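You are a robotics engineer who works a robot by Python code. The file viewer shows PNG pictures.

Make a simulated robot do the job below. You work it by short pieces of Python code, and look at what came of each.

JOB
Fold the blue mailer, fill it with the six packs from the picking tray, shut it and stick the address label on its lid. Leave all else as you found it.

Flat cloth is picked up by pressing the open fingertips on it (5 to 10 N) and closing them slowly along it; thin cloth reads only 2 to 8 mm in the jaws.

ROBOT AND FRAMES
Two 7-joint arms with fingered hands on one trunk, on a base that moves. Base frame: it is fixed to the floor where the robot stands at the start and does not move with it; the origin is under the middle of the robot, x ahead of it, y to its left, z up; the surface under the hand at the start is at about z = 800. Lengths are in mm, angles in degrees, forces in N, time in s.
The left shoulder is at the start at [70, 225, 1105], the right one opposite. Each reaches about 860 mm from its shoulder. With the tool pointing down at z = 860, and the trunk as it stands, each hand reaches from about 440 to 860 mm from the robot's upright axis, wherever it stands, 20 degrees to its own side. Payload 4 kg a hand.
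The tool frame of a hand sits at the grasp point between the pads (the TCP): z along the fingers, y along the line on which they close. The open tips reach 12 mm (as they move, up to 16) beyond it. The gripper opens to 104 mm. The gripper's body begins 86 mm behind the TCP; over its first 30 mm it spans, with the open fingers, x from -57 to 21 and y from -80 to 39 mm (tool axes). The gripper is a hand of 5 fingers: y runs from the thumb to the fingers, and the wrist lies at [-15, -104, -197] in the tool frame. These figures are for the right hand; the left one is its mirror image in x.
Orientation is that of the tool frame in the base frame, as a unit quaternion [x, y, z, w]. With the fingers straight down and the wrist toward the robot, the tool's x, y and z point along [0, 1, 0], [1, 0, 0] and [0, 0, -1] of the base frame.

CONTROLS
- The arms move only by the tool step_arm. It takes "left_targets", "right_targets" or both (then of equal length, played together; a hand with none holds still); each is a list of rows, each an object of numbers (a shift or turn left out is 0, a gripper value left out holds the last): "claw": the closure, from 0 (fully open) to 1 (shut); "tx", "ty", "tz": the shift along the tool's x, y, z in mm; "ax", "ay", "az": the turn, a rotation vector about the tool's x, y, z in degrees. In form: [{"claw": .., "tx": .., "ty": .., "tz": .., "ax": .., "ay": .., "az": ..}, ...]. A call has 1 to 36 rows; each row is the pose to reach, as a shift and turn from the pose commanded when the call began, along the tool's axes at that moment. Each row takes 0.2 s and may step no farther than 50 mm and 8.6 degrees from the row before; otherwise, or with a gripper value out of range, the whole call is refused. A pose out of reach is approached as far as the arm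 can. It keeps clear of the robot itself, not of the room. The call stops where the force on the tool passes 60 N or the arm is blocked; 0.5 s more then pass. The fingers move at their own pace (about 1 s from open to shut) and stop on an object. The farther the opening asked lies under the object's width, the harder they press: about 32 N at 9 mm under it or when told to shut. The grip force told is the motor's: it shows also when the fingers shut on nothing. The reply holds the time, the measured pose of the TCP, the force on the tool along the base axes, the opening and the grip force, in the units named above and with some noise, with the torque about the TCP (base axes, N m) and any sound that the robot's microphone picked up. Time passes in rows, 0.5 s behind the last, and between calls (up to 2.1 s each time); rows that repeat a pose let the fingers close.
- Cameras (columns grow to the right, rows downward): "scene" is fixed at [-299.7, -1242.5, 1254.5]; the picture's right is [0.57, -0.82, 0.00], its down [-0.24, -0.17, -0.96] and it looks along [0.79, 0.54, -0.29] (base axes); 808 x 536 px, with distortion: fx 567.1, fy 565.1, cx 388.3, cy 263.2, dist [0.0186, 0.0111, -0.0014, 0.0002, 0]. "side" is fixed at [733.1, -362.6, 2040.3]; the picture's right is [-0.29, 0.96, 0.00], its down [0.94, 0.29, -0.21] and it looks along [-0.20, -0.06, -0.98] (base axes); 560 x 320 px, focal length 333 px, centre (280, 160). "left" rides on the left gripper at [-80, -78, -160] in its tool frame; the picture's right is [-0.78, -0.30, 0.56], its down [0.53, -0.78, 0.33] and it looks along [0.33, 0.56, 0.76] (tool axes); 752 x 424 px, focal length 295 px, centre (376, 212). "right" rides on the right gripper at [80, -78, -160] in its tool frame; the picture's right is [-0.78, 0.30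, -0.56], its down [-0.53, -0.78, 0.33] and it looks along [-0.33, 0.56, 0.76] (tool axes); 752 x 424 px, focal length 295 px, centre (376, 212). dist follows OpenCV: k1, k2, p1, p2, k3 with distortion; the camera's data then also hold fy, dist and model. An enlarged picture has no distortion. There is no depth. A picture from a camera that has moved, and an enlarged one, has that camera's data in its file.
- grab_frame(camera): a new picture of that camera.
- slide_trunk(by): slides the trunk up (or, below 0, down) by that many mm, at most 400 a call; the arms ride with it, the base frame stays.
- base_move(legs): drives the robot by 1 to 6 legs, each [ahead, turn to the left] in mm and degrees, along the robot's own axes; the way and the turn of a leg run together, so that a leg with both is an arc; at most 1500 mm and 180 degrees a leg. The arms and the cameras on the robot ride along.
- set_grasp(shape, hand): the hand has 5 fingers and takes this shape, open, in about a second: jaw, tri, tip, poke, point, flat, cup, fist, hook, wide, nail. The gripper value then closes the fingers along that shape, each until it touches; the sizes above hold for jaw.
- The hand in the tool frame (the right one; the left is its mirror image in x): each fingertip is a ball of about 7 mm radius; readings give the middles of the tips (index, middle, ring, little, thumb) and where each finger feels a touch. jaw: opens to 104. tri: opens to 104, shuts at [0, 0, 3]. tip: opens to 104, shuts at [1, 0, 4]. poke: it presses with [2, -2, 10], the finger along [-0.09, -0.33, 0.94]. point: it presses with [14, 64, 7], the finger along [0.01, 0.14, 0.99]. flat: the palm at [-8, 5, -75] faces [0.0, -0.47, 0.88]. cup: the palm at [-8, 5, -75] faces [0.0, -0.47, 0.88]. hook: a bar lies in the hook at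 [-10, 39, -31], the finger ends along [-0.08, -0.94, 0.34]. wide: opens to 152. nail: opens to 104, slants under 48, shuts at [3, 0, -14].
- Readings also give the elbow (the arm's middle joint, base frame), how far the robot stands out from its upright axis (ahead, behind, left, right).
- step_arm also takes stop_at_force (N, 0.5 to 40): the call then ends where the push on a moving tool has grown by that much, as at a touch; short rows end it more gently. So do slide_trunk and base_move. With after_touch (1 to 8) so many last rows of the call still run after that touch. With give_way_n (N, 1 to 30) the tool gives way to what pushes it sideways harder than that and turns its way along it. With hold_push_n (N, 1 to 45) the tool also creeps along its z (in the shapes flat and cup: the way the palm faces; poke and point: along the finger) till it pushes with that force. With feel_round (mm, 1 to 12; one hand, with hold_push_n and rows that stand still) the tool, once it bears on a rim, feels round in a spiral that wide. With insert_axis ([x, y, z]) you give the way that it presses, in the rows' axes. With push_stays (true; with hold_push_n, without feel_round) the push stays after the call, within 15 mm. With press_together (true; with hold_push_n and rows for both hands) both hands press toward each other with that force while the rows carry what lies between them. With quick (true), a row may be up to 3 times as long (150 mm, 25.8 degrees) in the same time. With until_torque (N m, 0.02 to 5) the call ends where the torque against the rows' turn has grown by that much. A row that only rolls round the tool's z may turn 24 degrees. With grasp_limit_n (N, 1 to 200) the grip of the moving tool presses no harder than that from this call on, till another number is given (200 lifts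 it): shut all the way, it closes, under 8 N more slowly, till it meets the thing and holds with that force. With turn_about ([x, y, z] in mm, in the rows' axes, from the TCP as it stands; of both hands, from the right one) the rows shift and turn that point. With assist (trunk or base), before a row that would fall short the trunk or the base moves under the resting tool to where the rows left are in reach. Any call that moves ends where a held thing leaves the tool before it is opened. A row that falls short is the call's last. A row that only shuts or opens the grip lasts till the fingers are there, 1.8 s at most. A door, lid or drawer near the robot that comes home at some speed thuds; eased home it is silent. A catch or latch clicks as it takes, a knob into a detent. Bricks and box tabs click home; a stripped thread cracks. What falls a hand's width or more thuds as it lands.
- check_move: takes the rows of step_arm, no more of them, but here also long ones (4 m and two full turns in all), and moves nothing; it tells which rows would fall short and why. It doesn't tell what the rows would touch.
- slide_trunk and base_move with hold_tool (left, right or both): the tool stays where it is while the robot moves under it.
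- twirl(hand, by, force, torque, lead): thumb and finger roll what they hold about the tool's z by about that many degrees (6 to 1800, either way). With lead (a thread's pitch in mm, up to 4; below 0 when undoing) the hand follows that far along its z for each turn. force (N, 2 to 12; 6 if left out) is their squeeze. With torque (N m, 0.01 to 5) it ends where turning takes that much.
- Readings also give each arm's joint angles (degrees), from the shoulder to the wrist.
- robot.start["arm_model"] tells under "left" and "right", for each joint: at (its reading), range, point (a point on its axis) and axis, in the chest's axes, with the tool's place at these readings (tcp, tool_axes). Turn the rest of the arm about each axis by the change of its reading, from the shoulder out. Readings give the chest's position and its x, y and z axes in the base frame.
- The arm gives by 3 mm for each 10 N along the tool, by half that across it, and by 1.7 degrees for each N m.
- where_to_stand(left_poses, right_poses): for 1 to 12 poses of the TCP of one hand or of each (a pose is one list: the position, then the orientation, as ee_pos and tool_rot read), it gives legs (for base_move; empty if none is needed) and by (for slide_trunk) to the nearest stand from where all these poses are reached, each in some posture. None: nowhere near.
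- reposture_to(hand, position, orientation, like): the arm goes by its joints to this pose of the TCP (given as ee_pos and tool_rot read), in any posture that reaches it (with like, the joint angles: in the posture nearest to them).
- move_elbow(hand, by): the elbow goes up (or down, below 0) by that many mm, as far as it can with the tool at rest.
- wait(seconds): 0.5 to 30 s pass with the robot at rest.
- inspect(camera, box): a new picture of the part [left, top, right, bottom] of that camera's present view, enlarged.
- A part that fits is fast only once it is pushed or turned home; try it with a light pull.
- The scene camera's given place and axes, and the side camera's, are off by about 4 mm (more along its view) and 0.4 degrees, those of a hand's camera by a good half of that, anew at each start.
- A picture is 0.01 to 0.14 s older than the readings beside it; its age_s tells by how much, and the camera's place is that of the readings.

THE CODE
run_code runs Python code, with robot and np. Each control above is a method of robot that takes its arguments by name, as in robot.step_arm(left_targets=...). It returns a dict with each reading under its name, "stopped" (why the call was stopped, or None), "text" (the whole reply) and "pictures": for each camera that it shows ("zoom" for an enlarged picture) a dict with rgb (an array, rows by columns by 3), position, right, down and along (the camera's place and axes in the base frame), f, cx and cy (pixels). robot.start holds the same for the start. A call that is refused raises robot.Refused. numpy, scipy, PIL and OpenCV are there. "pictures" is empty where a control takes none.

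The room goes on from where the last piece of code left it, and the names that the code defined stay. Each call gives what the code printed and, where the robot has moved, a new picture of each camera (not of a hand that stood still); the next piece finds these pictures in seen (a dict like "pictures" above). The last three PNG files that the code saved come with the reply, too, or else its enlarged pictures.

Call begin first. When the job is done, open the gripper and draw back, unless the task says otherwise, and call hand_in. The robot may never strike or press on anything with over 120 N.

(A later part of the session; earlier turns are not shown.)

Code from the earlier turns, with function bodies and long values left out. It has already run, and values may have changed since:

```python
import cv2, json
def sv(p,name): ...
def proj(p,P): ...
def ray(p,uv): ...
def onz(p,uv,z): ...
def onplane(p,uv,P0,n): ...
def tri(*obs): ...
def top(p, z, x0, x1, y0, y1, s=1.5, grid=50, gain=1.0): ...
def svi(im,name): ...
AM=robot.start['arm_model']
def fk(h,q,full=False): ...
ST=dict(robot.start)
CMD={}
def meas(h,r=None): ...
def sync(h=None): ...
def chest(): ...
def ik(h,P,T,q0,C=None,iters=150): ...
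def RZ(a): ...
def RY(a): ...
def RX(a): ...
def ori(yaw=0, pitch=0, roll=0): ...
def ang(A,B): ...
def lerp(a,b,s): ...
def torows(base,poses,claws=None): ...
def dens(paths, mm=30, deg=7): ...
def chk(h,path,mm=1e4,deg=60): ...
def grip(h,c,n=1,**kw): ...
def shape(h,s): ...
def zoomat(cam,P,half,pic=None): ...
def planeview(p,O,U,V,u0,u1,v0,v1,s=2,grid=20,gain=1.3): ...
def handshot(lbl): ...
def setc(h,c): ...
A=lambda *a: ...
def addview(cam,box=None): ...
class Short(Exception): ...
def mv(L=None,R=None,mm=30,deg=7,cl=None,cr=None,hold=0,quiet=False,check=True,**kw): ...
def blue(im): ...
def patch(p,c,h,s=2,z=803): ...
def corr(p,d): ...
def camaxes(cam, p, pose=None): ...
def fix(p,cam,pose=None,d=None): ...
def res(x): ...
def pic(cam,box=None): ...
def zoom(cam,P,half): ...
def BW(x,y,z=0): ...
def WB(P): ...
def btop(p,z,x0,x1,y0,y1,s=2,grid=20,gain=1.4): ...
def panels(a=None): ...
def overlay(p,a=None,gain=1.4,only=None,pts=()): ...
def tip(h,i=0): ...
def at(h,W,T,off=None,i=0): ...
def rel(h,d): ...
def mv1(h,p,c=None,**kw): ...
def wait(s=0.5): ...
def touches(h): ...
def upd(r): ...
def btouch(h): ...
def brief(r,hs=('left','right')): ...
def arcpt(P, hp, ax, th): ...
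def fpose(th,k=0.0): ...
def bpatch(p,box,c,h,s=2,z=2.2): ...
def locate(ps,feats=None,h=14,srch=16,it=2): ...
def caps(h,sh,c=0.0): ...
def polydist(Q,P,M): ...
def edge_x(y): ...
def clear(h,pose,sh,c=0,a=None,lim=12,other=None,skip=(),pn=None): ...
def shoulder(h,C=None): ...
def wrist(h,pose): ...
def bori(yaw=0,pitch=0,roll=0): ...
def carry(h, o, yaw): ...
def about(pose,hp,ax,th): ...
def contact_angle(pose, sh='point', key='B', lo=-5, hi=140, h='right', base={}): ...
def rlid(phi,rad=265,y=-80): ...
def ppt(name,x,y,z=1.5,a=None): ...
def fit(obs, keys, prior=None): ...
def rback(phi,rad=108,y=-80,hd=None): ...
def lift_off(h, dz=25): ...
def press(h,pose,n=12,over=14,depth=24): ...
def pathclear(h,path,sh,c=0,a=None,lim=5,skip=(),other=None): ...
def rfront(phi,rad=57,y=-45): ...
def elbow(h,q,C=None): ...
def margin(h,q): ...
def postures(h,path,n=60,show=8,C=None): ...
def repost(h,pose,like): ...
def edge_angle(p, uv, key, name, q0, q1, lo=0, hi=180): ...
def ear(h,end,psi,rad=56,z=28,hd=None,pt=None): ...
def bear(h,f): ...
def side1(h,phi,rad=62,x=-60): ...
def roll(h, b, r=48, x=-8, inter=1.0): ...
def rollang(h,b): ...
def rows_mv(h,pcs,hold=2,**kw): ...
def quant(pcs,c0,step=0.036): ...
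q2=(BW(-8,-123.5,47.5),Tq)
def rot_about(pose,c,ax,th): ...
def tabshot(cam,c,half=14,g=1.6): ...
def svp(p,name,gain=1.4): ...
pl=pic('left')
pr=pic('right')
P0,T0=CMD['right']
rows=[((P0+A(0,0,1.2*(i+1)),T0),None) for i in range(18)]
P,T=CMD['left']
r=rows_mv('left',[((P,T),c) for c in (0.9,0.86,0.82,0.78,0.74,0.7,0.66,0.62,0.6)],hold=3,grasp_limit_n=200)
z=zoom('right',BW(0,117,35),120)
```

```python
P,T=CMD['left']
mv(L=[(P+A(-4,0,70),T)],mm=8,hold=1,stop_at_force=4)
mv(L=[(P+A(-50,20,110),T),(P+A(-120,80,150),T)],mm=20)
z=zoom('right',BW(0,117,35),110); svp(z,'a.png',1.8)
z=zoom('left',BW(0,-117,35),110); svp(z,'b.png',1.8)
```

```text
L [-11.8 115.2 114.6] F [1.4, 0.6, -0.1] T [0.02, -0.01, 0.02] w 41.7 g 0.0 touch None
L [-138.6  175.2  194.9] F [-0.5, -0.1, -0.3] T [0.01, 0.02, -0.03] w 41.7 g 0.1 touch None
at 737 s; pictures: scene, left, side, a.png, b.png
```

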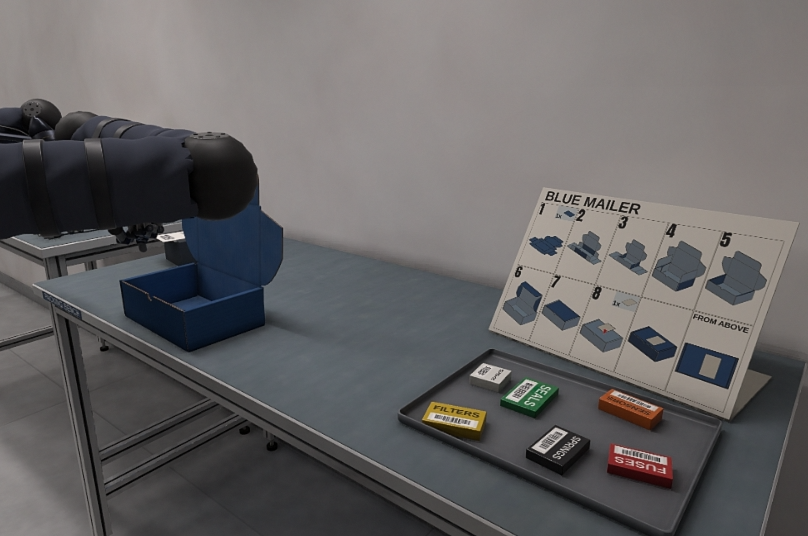

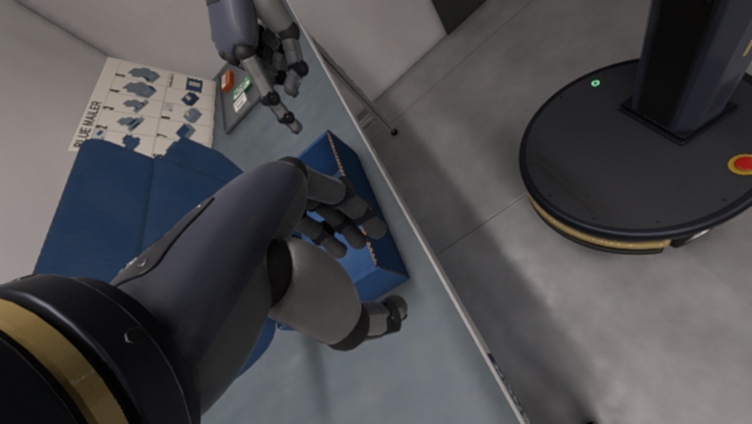

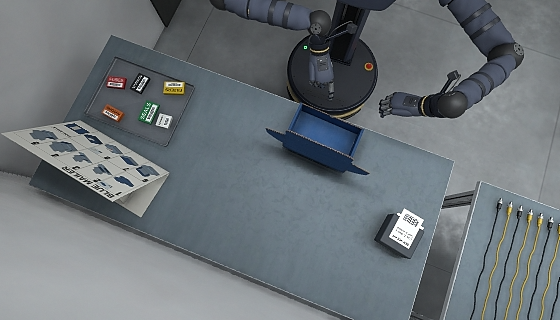

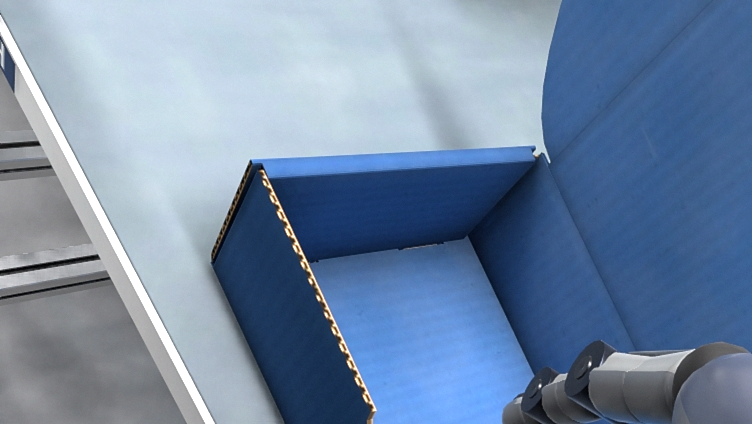

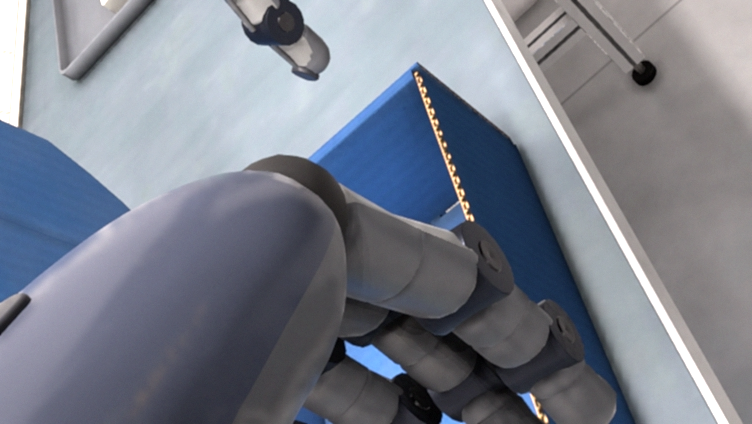

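```python
zr=zoom('right',BW(0,117,35),110)
zs=pic('scene',[100,220,320,366]); svp(zs,'a.png',1.8)
zt=pic('scene',[380,320,730,536]); svp(zt,'b.png',1.3)
zc=pic('scene',[480,250,770,420]); svp(zc,'c.png',1.3)
print(zs['rgb'].shape, zt['rgb'].shape)
```

```text
(539, 808, 3) (539, 808, 3)
at 737 s; pictures: a.png, b.png, c.png
```

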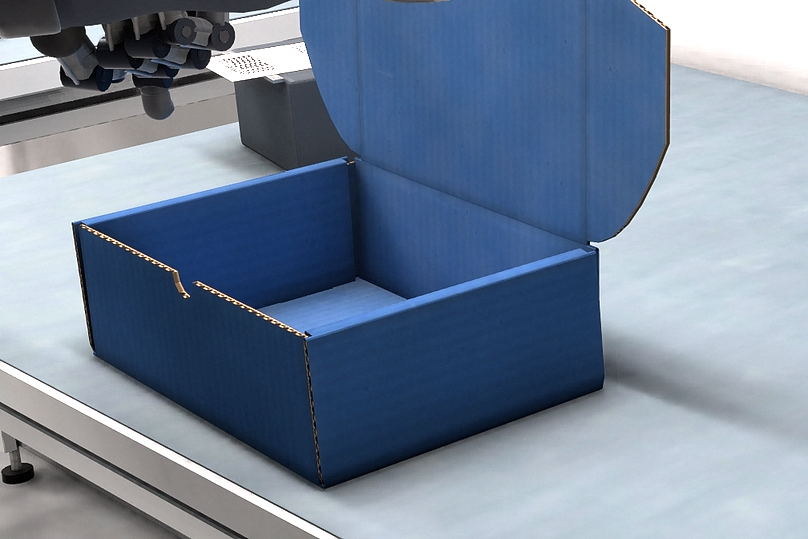

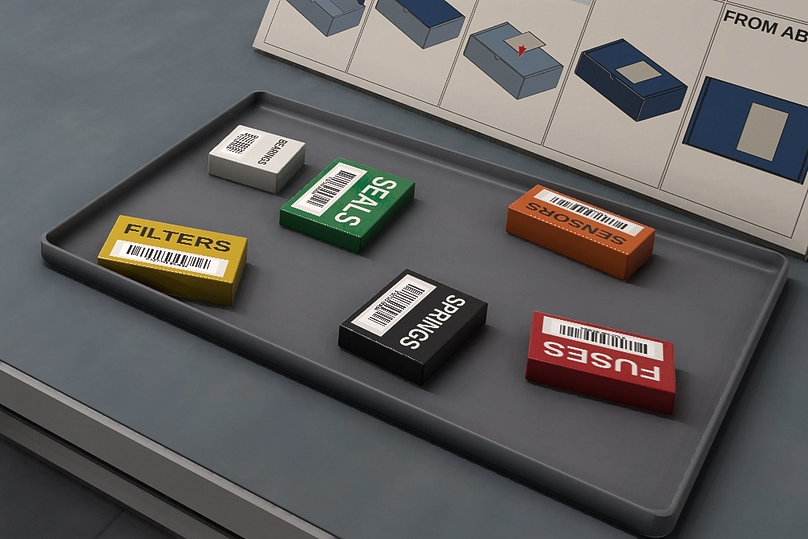

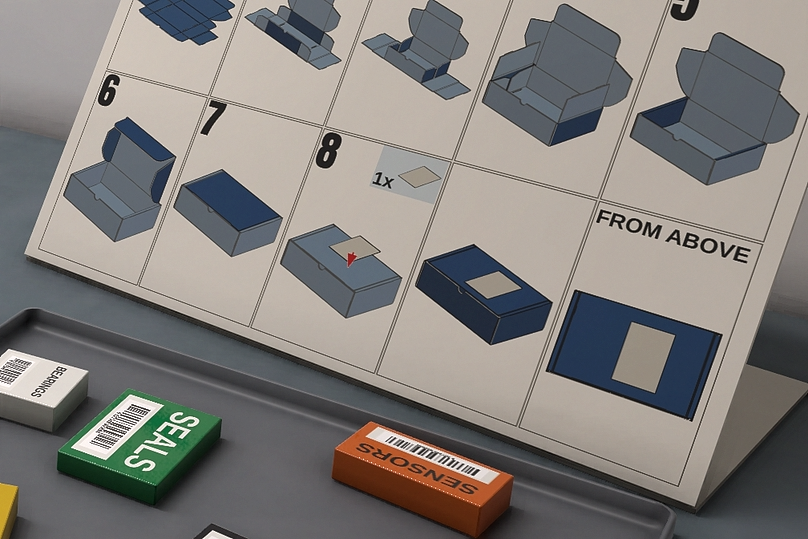

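```python
fit([(zs,'F',(-159,123,1.5),(81,226)),(zs,'F',(-159,-123,1.5),(306,337)),(zs,'base',(-83,-127,0),(325,488)),(zs,'base',(83,-127,0),(604,388)),(zs,'base',(-83,127,0),(94,353)),(zr,'F',(-159,123,1.5),(262,171))],['x','y','yaw','F'])
svi(overlay(zs,gain=1.8),'a.png')
zside=pic('side',[75,55,205,150]); svp(zside,'b.png',1.3)
print(zside['rgb'].shape)
```

```text
{'x': 359.4, 'y': -312.4, 'yaw': -7.8, 'F': 90.2} res mm [2.2 0.6 1.3 2.3 0.6 0.6]
(320, 560, 3)
at 737 s; pictures: a.png, b.png
```

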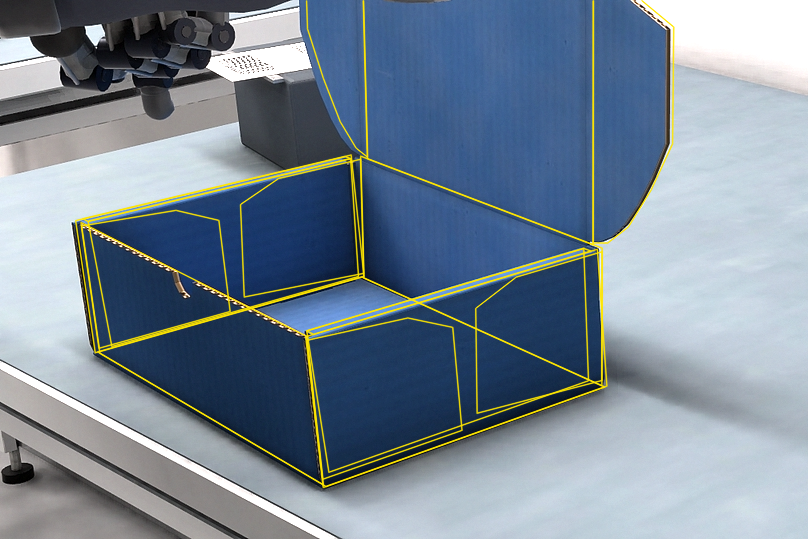

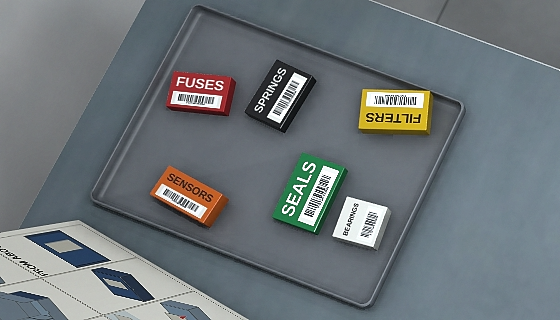

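```python
sc={'BEAR':[(209,153),(240,125),(305,143),(276,173)],'SEAL':[(280,209),(338,158),(415,181),(360,235)],'SENS':[(508,209),(538,185),(656,230),(628,258)],
'FILT':[(98,257),(119,215),(247,238),(233,283)],'SPRI':[(339,324),(409,269),(488,304),(423,364)],'FUSE':[(528,356),(534,311),(673,343),(675,392)]}
sd={'BEAR':[(388,207),(375,247),(332,236),(345,196)],'SEAL':[(344,166),(315,229),(272,217),(300,153)],'SENS':[(226,193),(209,222),(151,193),(169,165)],
'FILT':[(430,90),(428,130),(359,128),(361,89)],'SPRI':[(310,77),(279,127),(245,110),(276,59)],'FUSE':[(230,76),(226,110),(167,106),(171,71)]}
bot={'BEAR':(276,193),'SEAL':(360,254),'SENS':(625,281),'FILT':(233,305),'SPRI':(423,386),'FUSE':(672,415)}
PK={}
for k in sc:
    Q=[tri((zt,a),(zside,b)) for a,b in zip(sc[k],sd[k])]
    X=np.array([q[0] for q in Q]); c=X.mean(0)
    e1=(X[1]-X[0]+X[2]-X[3])/2; e2=(X[3]-X[0]+X[2]-X[1])/2
    o,d=ray(zt,bot[k]); t=((X[3]-o)[:2]@d[:2])/(d[:2]@d[:2]); zb=(o+t*d)[2]
    PK[k]=dict(c=c,e1=e1,e2=e2,X=X,zb=zb)
    print(k,c.round(1),'e1',round(np.linalg.norm(e1[:2]),1),round(np.degrees(np.arctan2(e1[1],e1[0])),1),'e2',round(np.linalg.norm(e2[:2]),1),round(np.degrees(np.arctan2(e2[1],e2[0])),1),'z',X[:,2],'zb',round(zb,1),[q[1][0] for q in Q])
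for a,b in (((41,240),(467,104)),((257,92),(370,309)),((790,262),(89,198)),((668,520),(194,4))):
    print(tri((zt,a),(zside,b)))
```

```text
BEAR [ 466.6 -912.5  818. ] e1 49.7 2.1 e2 50.1 -88.5 z [818.  817.3 818.  818.7] zb 803.6 [0.8, 1.7, 0.1, 0.9]
SEAL [ 448.8 -985.   814.6] e1 82.6 -3.1 e2 53.3 -89.8 z [814.5 814.8 814.2 815.1] zb 801.7 [0.1, 1.0, 0.9, 0.9]
SENS [  492.6 -1115.1   818.9] e1 39.2 -10.1 e2 75.7 -100.3 z [818.6 818.9 819.7 818.4] zb 803.1 [2.2, 3.8, 1.4, 0.2]
FILT [ 325.6 -923.7  817.9] e1 49.7 17.0 e2 80.4 -74.5 z [818.2 817.4 817.8 818.1] zb 803.6 [0.7, 1.2, 0.7, 0.2]
SPRI [  345.7 -1063.4   816. ] e1 71.9 -9.8 e2 48.4 -100.4 z [815.6 816.4 815.9 816. ] zb 802.8 [1.1, 0.6, 1.1, 0.0]
FUSE [  370.2 -1154.1   816.1] e1 43.2 12.7 e2 70.1 -78.0 z [816.9 816.  815.  816.4] zb 802.3 [0.0, 2.0, 1.3, 0.7]
(array([ 293.7, -848.2,  812.2]), [2.4, 2.4])
(array([ 559.7, -868.3,  810.5]), [1.4, 1.4])
(array([  529.7, -1226.8,   810.8]), [0.5, 0.5])
(array([  266.1, -1205.1,   811.7]), [0.0, 0.0])
at 737 s; pictures: none, as the robot has not moved
```

```python
print(AM['right']['range'])
HD={'BEAR':2,'SEAL':-2,'SENS':-10,'FILT':16,'SPRI':-10,'FUSE':12.5}
def track(h,q,path,C=None):
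    m=margin(h,q); cur=path[0]; q,e=ik(h,cur[0],cur[1],q,C); m=margin(h,q) if e<1 else -99
    for p in path[1:]:
        kk=max(1,int(ang(cur[1],p[1])/10),int(np.linalg.norm(cur[0]-p[0])/40))
        for s in range(1,kk+1):
            pp=lerp(cur,p,s/kk); q,e=ik(h,pp[0],pp[1],q,C,40); m=min(m,margin(h,q) if e<1 else -99)
        cur=p
    return m,q
def best(h,pose,C,n=12):
    rng=np.random.default_rng(1); b=(-99,None)
    for k in range(n):
        q0=np.array([66,rng.uniform(20,110),rng.uniform(-100,-40),rng.uniform(50,120),rng.uniform(30,130),-55,rng.uniform(-50,50)])
        q,e=ik(h,pose[0],pose[1],q0,C,60)
        if e<1 and margin(h,q)>b[0]: b=(margin(h,q),q)
    return b
for bx,by,hd,cz in ((-90,-620,-5,1150),(-90,-560,-5,1150),(-60,-560,-5,1150),(-90,-560,-15,1150),(-90,-560,10,1150)):
    C=(A(bx,by,cz),RZ(hd)); out=[]
    for k in PK:
        pose=(np.r_[PK[k]['c'][:2],820],ori(HD[k])); m,q=best('right',pose,C)
        out.append((k,round(m),round(np.linalg.norm(wrist('right',pose)-shoulder('right',C)))))
    for y in(-45,45):
        for hdg in (0,90):
            pose=(BW(0,y,22),bori(hdg)); m,q=best('right',pose,C); out.append(((y,hdg),round(m),round(np.linalg.norm(wrist('right',pose)-shoulder('right',C)))))
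    print((bx,by,hd),out)
```

```text
[[-66.0, 170.0], [-23.0, 147.0], [-147.0, 147.0], [2.0, 144.0], [-164.0, 164.0], [-115.0, 115.0], [-172.0, 172.0]]
(-90, -620, -5) [('BEAR', 49, 464), ('SEAL', 50, 467), ('SENS', 65, 556), ('FILT', 26, 366), ('SPRI', 37, 414), ('FUSE', 53, 532), ((-45, 0), -99, 551), ((-45, 90), -99, 614), ((45, 0), -99, 630), ((45, 90), -99, 683)]
(-90, -560, -5) [('BEAR', 55, 484), ('SEAL', 58, 495), ('SENS', 51, 591), ('FILT', 33, 396), ('SPRI', 47, 454), ('FUSE', 48, 576), ((-45, 0), 10, 504), ((-45, 90), 11, 576), ((45, 0), -99, 581), ((45, 90), -99, 642)]
(-60, -560, -5) [('BEAR', 48, 458), ('SEAL', 51, 471), ('SENS', 60, 569), ('FILT', 28, 373), ('SPRI', 42, 436), ('FUSE', 47, 559), ((-45, 0), 10, 486), ((-45, 90), 13, 553), ((45, 0), -99, 565), ((45, 90), -99, 621)]
(-90, -560, -15) [('BEAR', 65, 518), ('SEAL', 67, 527), ('SENS', 36, 619), ('FILT', 40, 425), ('SPRI', 53, 478), ('FUSE', 48, 598), ((-45, 0), -99, 533), ((-45, 90), -99, 611), ((45, 0), -99, 608), ((45, 90), -99, 675)]
(-90, -560, 10) [('BEAR', 44, 443), ('SEAL', 49, 462), ('SENS', 46, 564), ('FILT', 27, 367), ('SPRI', 38, 436), ('FUSE', 18, 561), ((-45, 0), 26, 455), ((-45, 90), 33, 520), ((45, 0), 11, 534), ((45, 90), 15, 587)]
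at 737 s; pictures: none, as the robot has not moved
```

```python
pl=(A(10,80,1000),ori(-10,0)); m,q=best('left',pl,None,20); print(m,q.round())
pr=(A(170,-730,1000),ori(0,0)); m2,q2=best('right',pr,None,20); print(m2,q2.round())
print(ST['left_joint angles'],ST['right_joint angles'])
print(track('left',np.array(ST['left_joint angles']),[CMD['left'],pl]))
print(track('right',np.array(ST['right_joint angles']),[CMD['right'],pr]))
```

```text
Traceback (most recent call last):
  File "code109", line 1, in <module>
    pl=(A(10,80,1000),ori(-10,0)); m,q=best('left',pl,None,20); print(m,q.round())
                                                                        ^^^^^^^
AttributeError: 'NoneType' object has no attribute 'round'
at 737 s; pictures: none, as the robot has not moved
```

```python
print(ST['left_joint angles'],ST['right_joint angles'])
for pl in ((A(90,120,950),ori(-10,0)),(A(60,150,930),ori(10,0)),(A(100,60,930),ori(-30,0)),(A(130,80,960),ori(-40,0))):
    m,q=best('left',pl,None,20); print(pl[0],round(m),None if q is None else q.round(),track('left',np.array(ST['left_joint angles']),[CMD['left'],pl]))
for pr in ((A(200,-730,980),ori(0,0)),(A(200,-720,980),ori(25,0))):
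    m2,q2=best('right',pr,None,20); print(m2,q2.round())
    print(track('right',np.array(ST['right_joint angles']),[CMD['right'],pr]))
```

```text
[70.5, 57.8, -57.3, 97.5, 113.4, -88.1, -57.3] [90.2, 33.0, -85.1, 122.6, 63.2, -77.3, 61.4]
[ 90. 120. 950.] 4 [ 54. 125. -72. 140.  60. -41.  59.] (4.370960177149783, array([ 56.49355568, 124.54220254, -73.23394755, 139.62903982,
        60.3651486 , -42.84254322,  57.36595881]))
[ 60. 150. 930.] 2 [ 63. 125. -83. 142.  48. -54.  78.] (2.203030301274339, array([ 60.39451057, 125.64885157, -81.48754438, 141.7969697 ,
        47.92895687, -52.98843493,  79.40841604]))
[100.  60. 930.] 2 [ 57. 119. -76. 142.  62. -37.  42.] (2.249834269352874, array([ 53.91954131, 119.25276099, -73.79320529, 141.75016573,
        61.11773488, -35.87893763,  43.71371542]))
[130.  80. 960.] 12 [ 48. 118. -62. 132.  89. -33.  13.] (11.965315947773007, array([ 52.86979794, 117.33922454, -65.29011485, 132.03468405,
        87.93184951, -36.09018014,  13.17666969]))
27.8729200584674 [ 78.  92. -75. 116.  97. -56.  -8.]
(13.711695450033005, array([ 85.8811959 ,  92.32690714, -82.72135329, 116.13502199,
        96.51775831, -56.05812076,  -8.27638065]))
36.79731283499436 [ 80.  87. -76. 107. 114. -64. -41.]
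(16.107525958529948, array([ 84.16061374,  87.30020172, -80.82093641, 107.21111548,
       113.83485189, -63.78592912, -40.62429152]))
at 737 s; pictures: none, as the robot has not moved
```

```python
for pl in ((A(-120,320,1000),ori(45,0)),(A(-100,340,1000),ori(25,0)),(A(-60,330,1000),ori(20,0))):
    m,q=best('left',pl,None,20); print(pl[0],round(m),None if q is None else q.round(),track('left',np.array(ST['left_joint angles']),[CMD['left'],(A(150,200,1000),ori(-30)),pl]))
```

```text
[-120.  320. 1000.] -99 None (-99, array([ 74.94597671, 147.        , -83.36503477, 124.1064588 ,
        69.77190621, -59.26530472,  58.19583458]))
[-100.  340. 1000.] -99 None (-99, array([ 59.36277885, 147.        , -86.12080911, 115.18029095,
        91.89195937, -34.47030569,  29.14923683]))
[ -60.  330. 1000.] 3 [ 87. 144. -83. 116.  79. -60.  27.] (-99, array([ 52.16683234, 147.        , -83.16048947, 115.59025079,
        94.61638739, -29.5662732 ,  29.37476523]))
at 737 s; pictures: none, as the robot has not moved
```

```python
pl=(A(0,310,990),ori(10,0))
print(track('left',np.array(ST['left_joint angles']),[CMD['left'],(A(170,150,1000),ori(-35)),pl]))
pr=(A(200,-720,990),ori(15,0))
mv(L=[(A(170,150,1000),ori(-35)),pl],R=[(A(210,-560,990),ori(25)),pr],mm=30)
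shape('right','tri'); r=setc('right',0)
print(ST['left_joint angles'],ST['right_joint angles'],ST['right_fingertips'],ST['left_elbow'],ST['right_elbow'],ST['stands out'])
```

```text
(7.822240065438393, array([ 56.70888961, 139.17775993, -79.45873938, 115.5316063 ,
        90.83112491, -34.22689947,  27.29020474]))
L [-442.6  568.3  191.5] F [-0.2, 0.3, -0.3] T [0.01, 0.04, -0.01] w 41.7 g 0.1 touch None
R [-102.4 -425.9  189.5] F [0.6, 0.3, -0.2] T [0.0, -0.01, 0.01] w 0.0 g 0.1 touch None
  off left [-2.4  0.4  2.1] 0.3
[59.1, 139.1, -79.7, 115.5, 90.0, -36.3, 27.0] [81.8, 89.4, -77.0, 111.1, 108.0, -60.8, -27.7] [[9.5, 58.3, 3.5], [-9.6, 59.1, 4.4], [-24.9, -8.7, -55.1], [-35.4, -8.0, -62.0], [-0.1, -59.7, 0.5]] [-359.9, 122.9, 1282.4] [-166.6, -890.9, 1163.3] [516.0, 270.0, 723.0, 617.0]
at 743 s; pictures: scene, right, left, side
```

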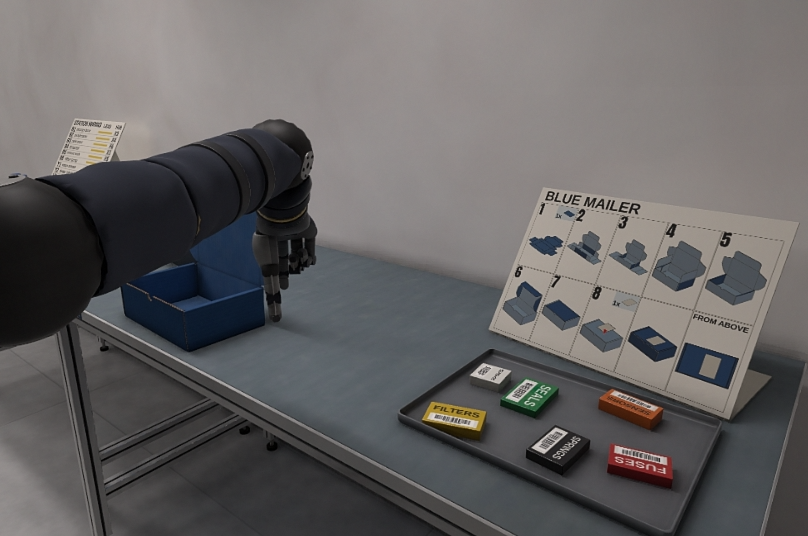

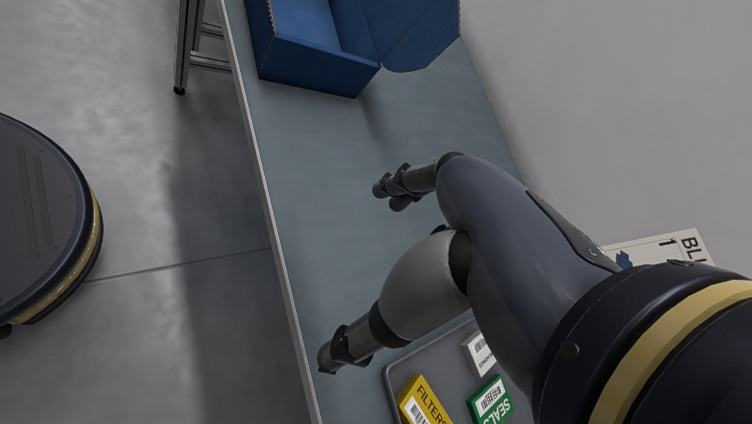

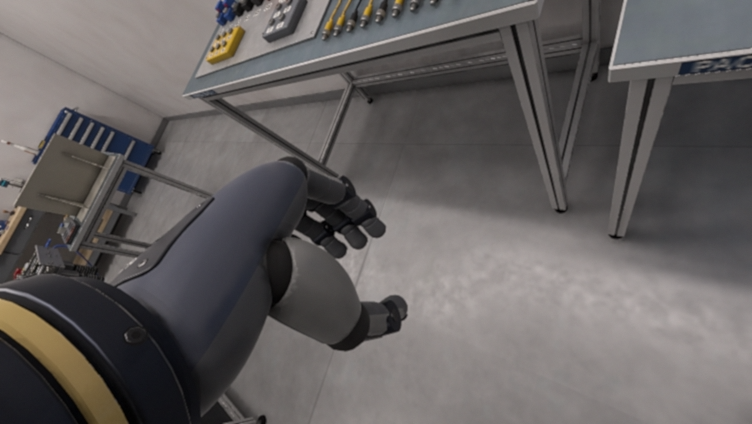

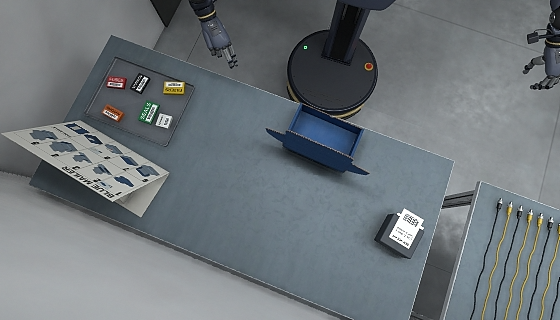

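```python
def drive(legs,**kw):
    r=upd(robot.base_move(legs=legs,**kw)); sync('left'); sync('right'); print(r['robot x, y, heading'],r['stopped'],r.get('heard')); return r
drive([[-200,21.6],[0,-50],[310,0]])
print(ST['left_ee_pos'])
drive([[105,30]])
```

```text
[-161.2, -515.4, -28.4] None None
[343.4, -50.6, 991.4]
[-61.6, -541.5, 0.8] None None
at 754 s; pictures: scene, right, left, side
```

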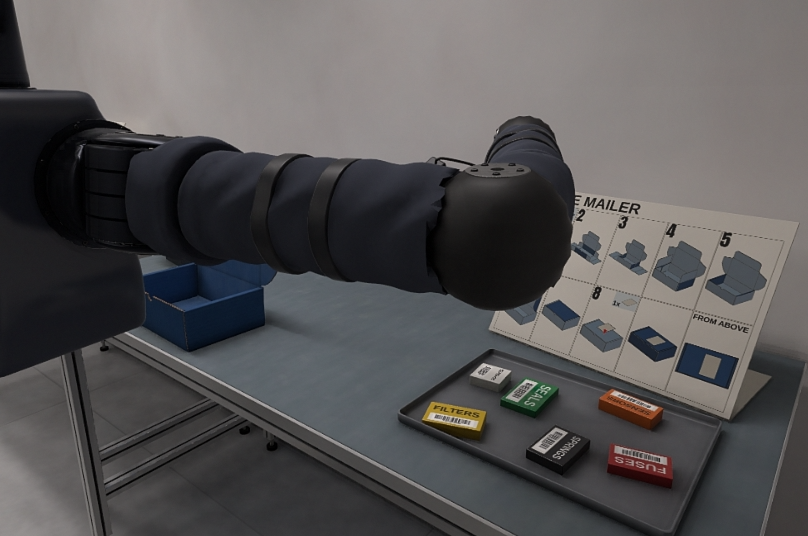

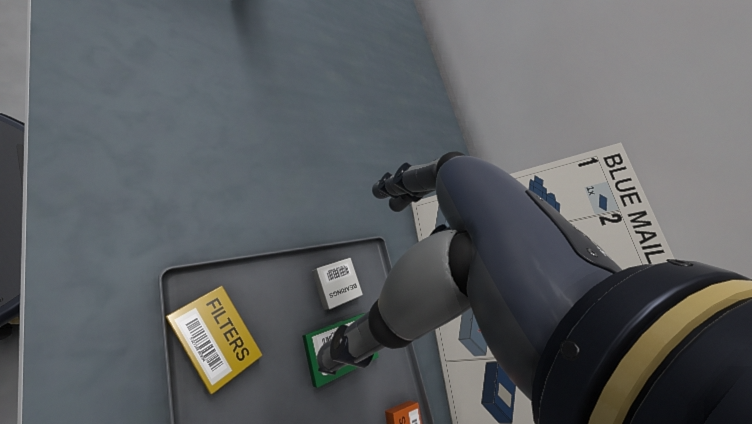

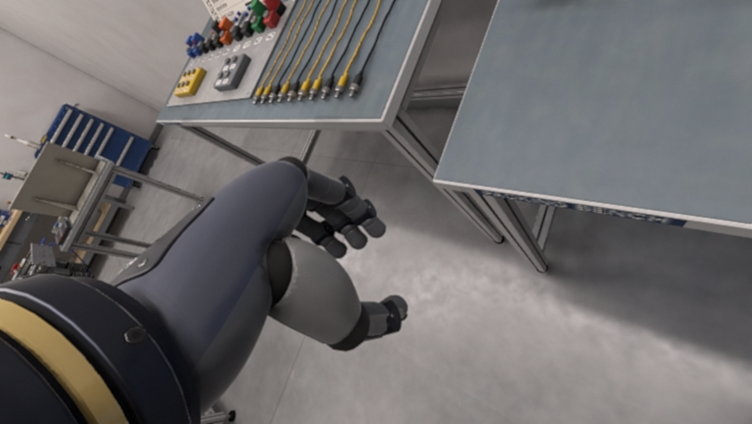

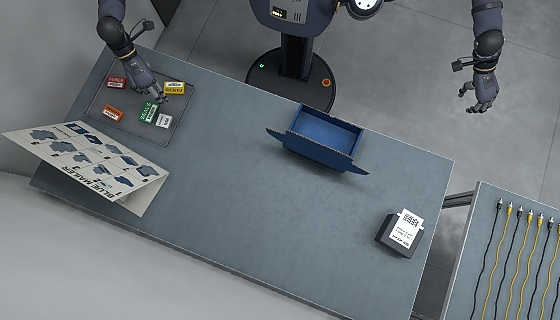

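```python
mv(R=(A(400,-1060,950),ori(5)),mm=30,hold=2)
p=pic('right')
def pkdraw(im,x1,y1,s,keys=None):
    for k in (keys or PK):
        X=PK[k]['X']; uv=np.c_[(y1-X[:,1])*s,(x1-X[:,0])*s]
        cv2.polylines(im,[np.round(uv*8).astype(np.int32)],True,(255,0,255),1,cv2.LINE_AA,3)
    return im
svi(pkdraw(top(p,817,240,580,-1240,-820,2,gain=1.5),580,-820,2),'a.png')
z=zoom('right',A(320,-925,812),70); svi(pkdraw(top(z,812,260,380,-1000,-850,5,10,gain=1.5),380,-850,5,['FILT']),'b.png')
print(ST['right_joint angles'])
```

```text
R [ 142.6 -735.6  151.9] F [0.43, -0.08, -0.28] T [0.01, 0.01, 0.03] w 96.4 g 0.1 touch None
  off right [ 1.3 -0.5  2.5] 0.4
[75.5, 93.9, -78.7, 89.8, 116.5, -58.7, -45.2]
at 759 s; pictures: scene, right, side, a.png, b.png
```

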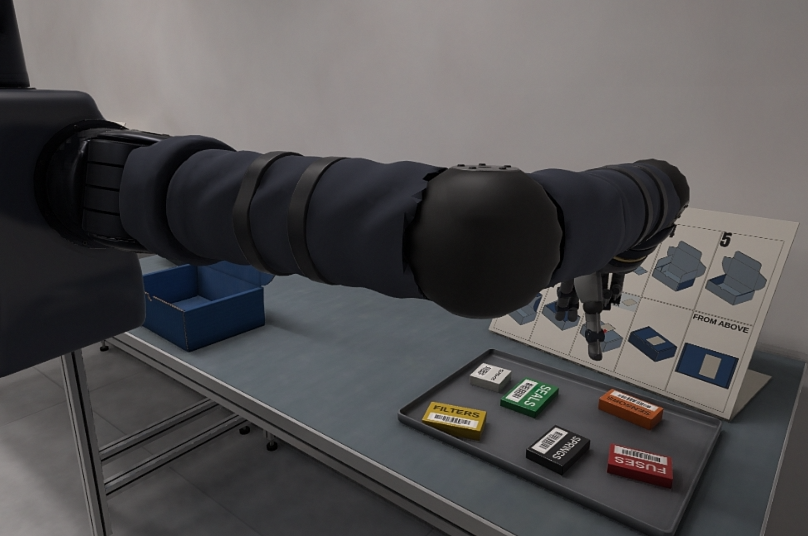

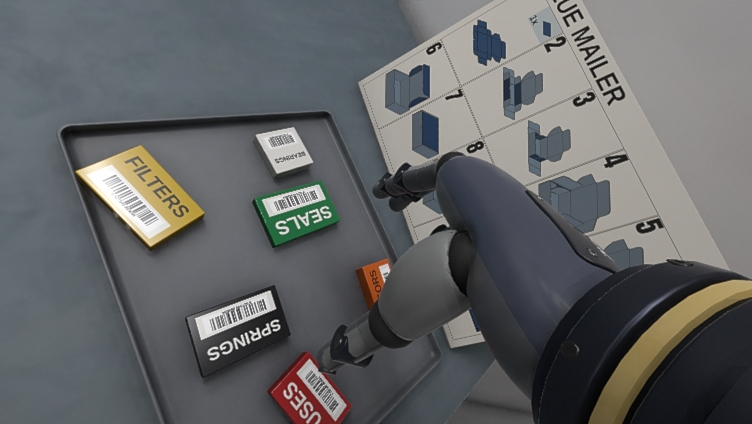

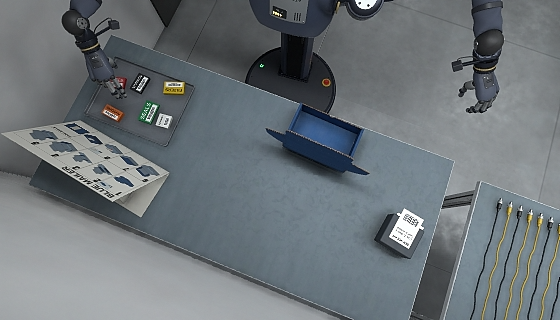

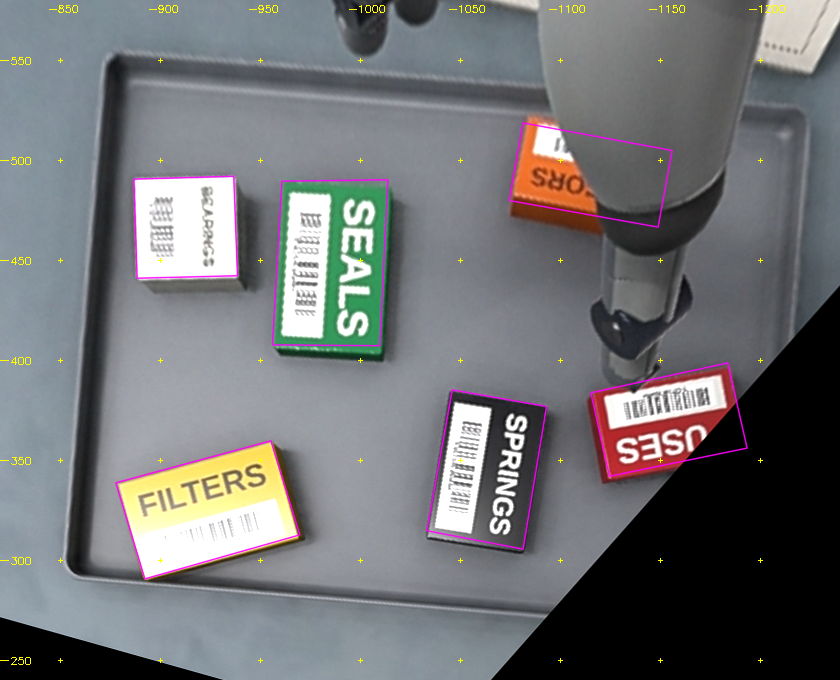

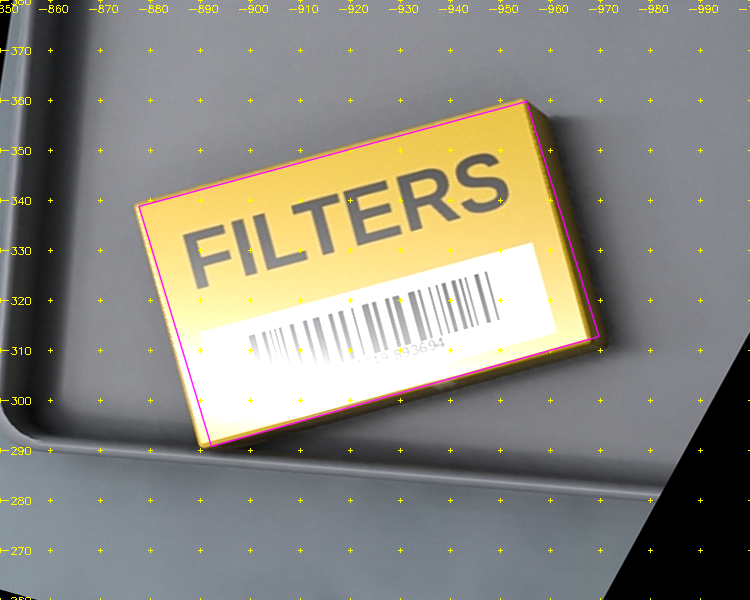

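```python
k='SEAL'
mv(R=(np.r_[PK[k]['c'][:2],880],ori(-2.5)),mm=25,hold=2)
TRI={}
for c in (0.6,0.5,0.4,0.3,0.2,0.1,0.0):
    r=upd(robot.step_arm(right_targets=[dict(claw=c)]*3)); TRI[c]=np.array(r['right_fingertips'])[[0,1,4]]; print(c,r['right_gripper_width'],TRI[c].tolist())
```

```text
R [ 179.7 -655.7   79.4] F [0.52, 0.4, 0.32] T [0.01, 0.01, 0.01] w 96.4 g 0.1 touch None
0.6 40.2 [[10.2, 27.8, 4.1], [-8.9, 28.8, 3.9], [-0.2, -28.1, 2.8]]
0.5 51.5 [[8.6, 32.7, 3.7], [-9.8, 32.9, 3.6], [0.4, -33.4, 2.5]]
0.4 61.7 [[9.3, 37.8, 3.6], [-8.7, 38.6, 4.2], [0.2, -39.0, 2.8]]
0.3 73.9 [[9.1, 43.4, 4.5], [-9.7, 42.5, 4.1], [-0.3, -43.1, 3.4]]
0.2 84.2 [[9.1, 48.0, 4.3], [-9.0, 49.5, 4.9], [0.3, -49.8, 3.7]]
0.1 95.0 [[9.0, 54.0, 3.9], [-8.8, 52.6, 4.2], [0.0, -54.9, 2.9]]
0.0 98.3 [[8.8, 55.9, 4.1], [-9.3, 59.2, 3.4], [0.1, -59.4, 1.6]]
at 771 s; pictures: scene, right, side
```

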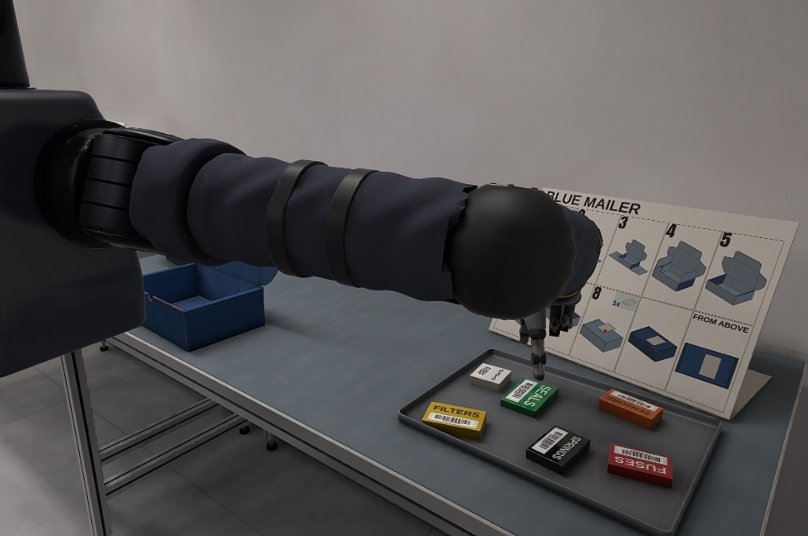

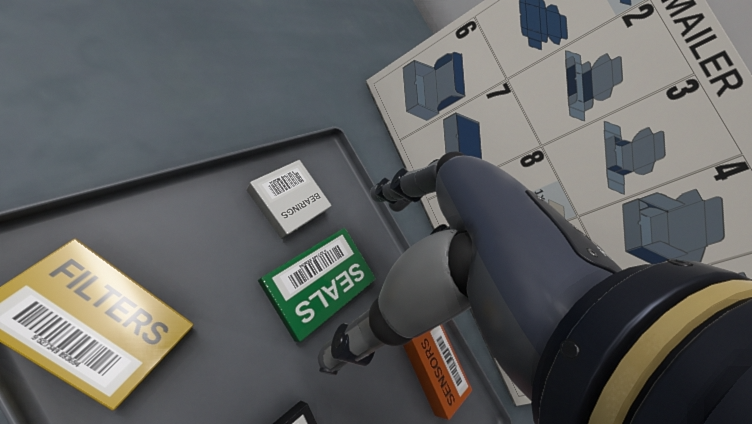

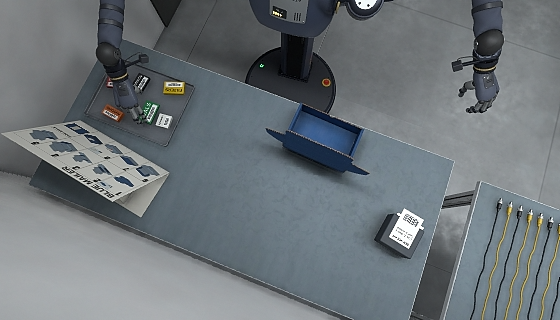

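```python
WD={'BEAR':50,'SEAL':83,'SENS':39.5,'FILT':50,'SPRI':72,'FUSE':43}
HT={'BEAR':15,'SEAL':12.5,'SENS':16,'FILT':15,'SPRI':13,'FUSE':14}
HD['SEAL']=-2.5
GZ={}
def pick(k,dxy=(0,0),extra=14,touch=True,lim=12):
    c=PK[k]['c'][:2]+np.array(dxy); T=ori(HD[k]); cl=max(0,1-(WD[k]+extra)/104)
    mv(R=(np.r_[c,850],T),mm=20,cr=cl,hold=2,quiet=True)
    mv(R=(np.r_[c,822],T),mm=4,hold=1,stop_at_force=3,quiet=True)
    print('pre',ST['right_ee_pos'],ST['stopped'],btouch('right'))
    if ST['stopped']: raise Short('early touch')
    r=mv(R=(np.r_[c,811],T),mm=1,stop_at_force=2,quiet=True)
    z=r['right_ee_pos'][2]; print('floor',r['right_ee_pos'],bool(r['stopped']),r['right_wrist_force'],r.get('right_touch'))
    mv(R=(np.r_[c,max(z+2.2,815.5)],T),mm=2,hold=1,quiet=True)
    cc=1-(WD[k]-12)/104
    r=upd(robot.step_arm(right_targets=[dict(claw=float(x)) for x in list(np.linspace(cl,cc,7)[1:])+[cc]*2],grasp_limit_n=lim))
    GZ[k]=r['right_ee_pos'][2]-803
    print('grip',r['right_ee_pos'],r['right_gripper_width'],r['right_gripper_force'],r.get('right_touch'),r['right_wrist_force'])
    mv(R=rel('right',[0,0,20]),mm=4,quiet=True)
    r=mv(R=rel('right',[0,0,50]),mm=12,hold=4)
pick('SEAL')
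svp(pic('scene',[440,320,640,452]),'a.png')
```

```text
pre [450.3, -984.3, 822.5] None [None, None, None, None, [140.2, -685.0, 15.4]]
floor [449.1, -984.0, 816.7] True [-0.1, 0.3, 0.9] [None, [-11.3, 58.1, 11.8], None, None, None]
grip [449.3, -985.5, 816.4] 85.6 12.4 [[3.0, 43.1, 4.3], [-7.5, 47.2, 4.0], None, None, [-1.5, -38.9, 4.0]] [0.2, 0.0, -0.6]
R [ 179.2 -655.7   88.8] F [-0.09, 0.13, 0.05] T [-0.02, -0.02, 0.0] w 84.9 g 12.1 touch [[212.5, -629.3, 84.9], [221.7, -634.6, 84.3], None, None, [148.3, -679.6, 85.0]]
at 782 s; pictures: scene, right, side, a.png
```

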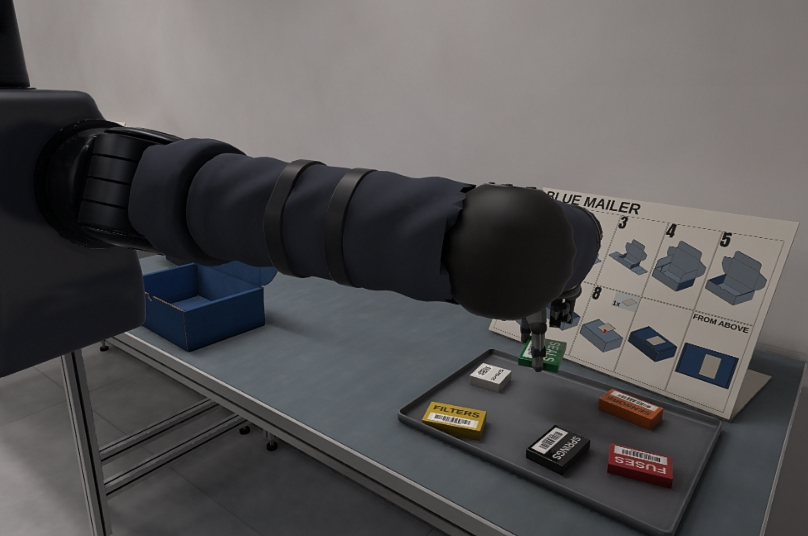

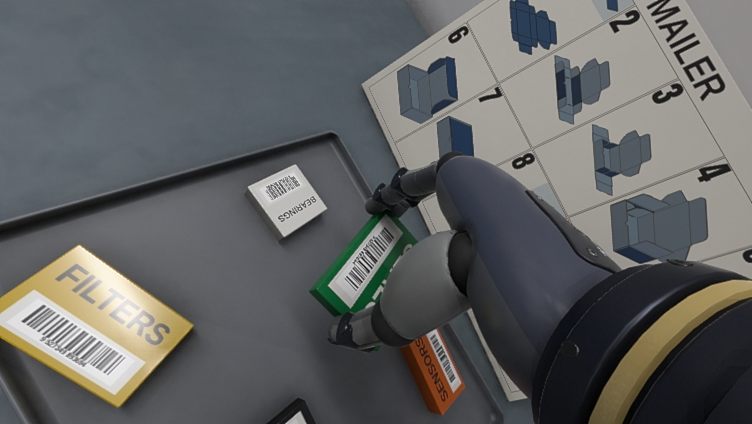

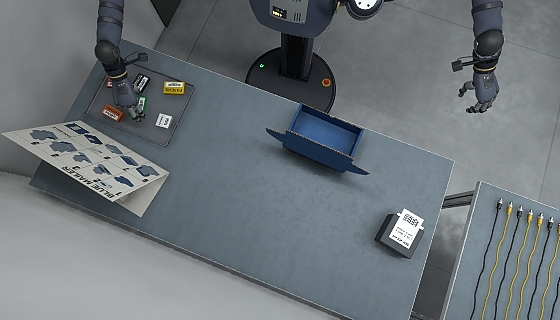

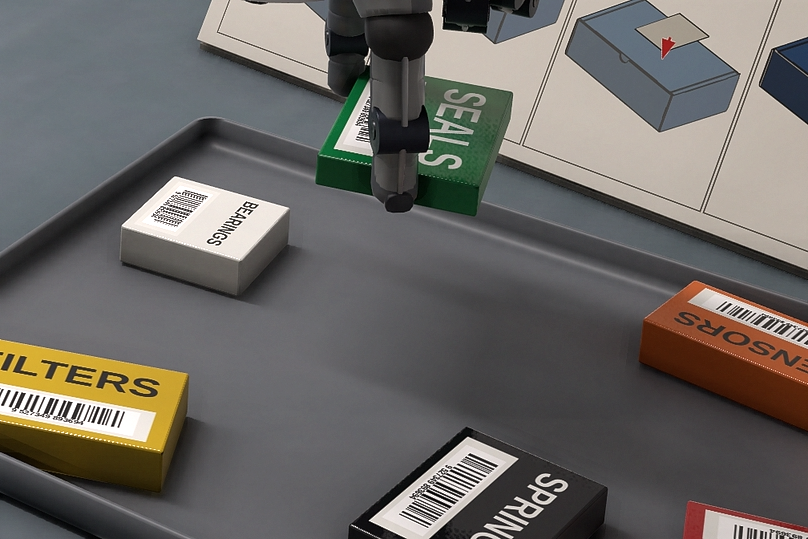

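```python
def inhand(name='a.png',dz=0):
    P,T=meas('right'); p=pic('right'); O=P+T@A(0,0,dz)
    svi(planeview(p,O,-T[:,0],-T[:,1],-70,70,-70,70,4,10,1.6),name)
inhand()
def tobox(x,y,hdg=0,turn=25):
    mv(R=[rel('right',[0,0,45]),(A(330,-850,945),ori(0))],mm=30,quiet=True)
    drive([[0,turn-ST['robot x, y, heading'][2]]])
    path=[(BW(-40,-200,140),bori(hdg+5)),(BW(x-15,y,130),bori(hdg)),(BW(x,y,115),bori(hdg))]
    print(track('right',np.array(ST['right_joint angles']),[CMD['right']]+path+[(BW(x,y,18),bori(hdg))]))
    pc=pathclear('right',[CMD['right']]+path,'tri',0.1,lim=12); print(pc)
    if pc and min(pc.values())<6: raise Short('clearance')
    mv(R=path,mm=25,hold=2)
tobox(-2,42)
print(pathclear('right',[(BW(-2,42,18),bori(0))],'tri',0.05,lim=15))
```

```text
[-61.6, -541.5, 25.2] None None
(-99, array([ 66.21152097,   8.4911992 , -90.14768838,  97.26879433,
        29.26049745, -91.22442413,  92.68898379]))
{}
Traceback (most recent call last):
  File "code117", line 13, in <module>
    tobox(-2,42)
    ~~~~~^^^^^^^
  File "code117", line 12, in tobox
    mv(R=path,mm=25,hold=2)
    ~~^^^^^^^^^^^^^^^^^^^^^
  File "code12", line 23, in mv
    if 'every row is in reach' not in t: raise Short('not moved (row offset %d): '%i+t)
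                                         ^^^^^^^^^^^^^^^^^^^^^^^^^^^^^^^^^^^^^^^^^^^^^^
Short: not moved (row offset 0): right hand would fall short: row 3, 4, 5, 6, 7, 8, 9, 10, 11, 12, 13, 14, 15 (row 3: joint 4 at its end (1 is at the shoulder); short by 20.0 mm and 3.0 degrees; another posture of the arm reaches the last pose; with assist the robot looks for a place from which the rows are in reach)
right fingertips at the last pose, as now bent (base frame): [[403.0, -247.0, 910.0], [416.0, -260.0, 911.0], [370.0, -295.0, 980.0], [373.0, -307.0, 985.0], [323.0, -287.0, 911.0]]
at 787 s; pictures: scene, right, left, side, a.png
```

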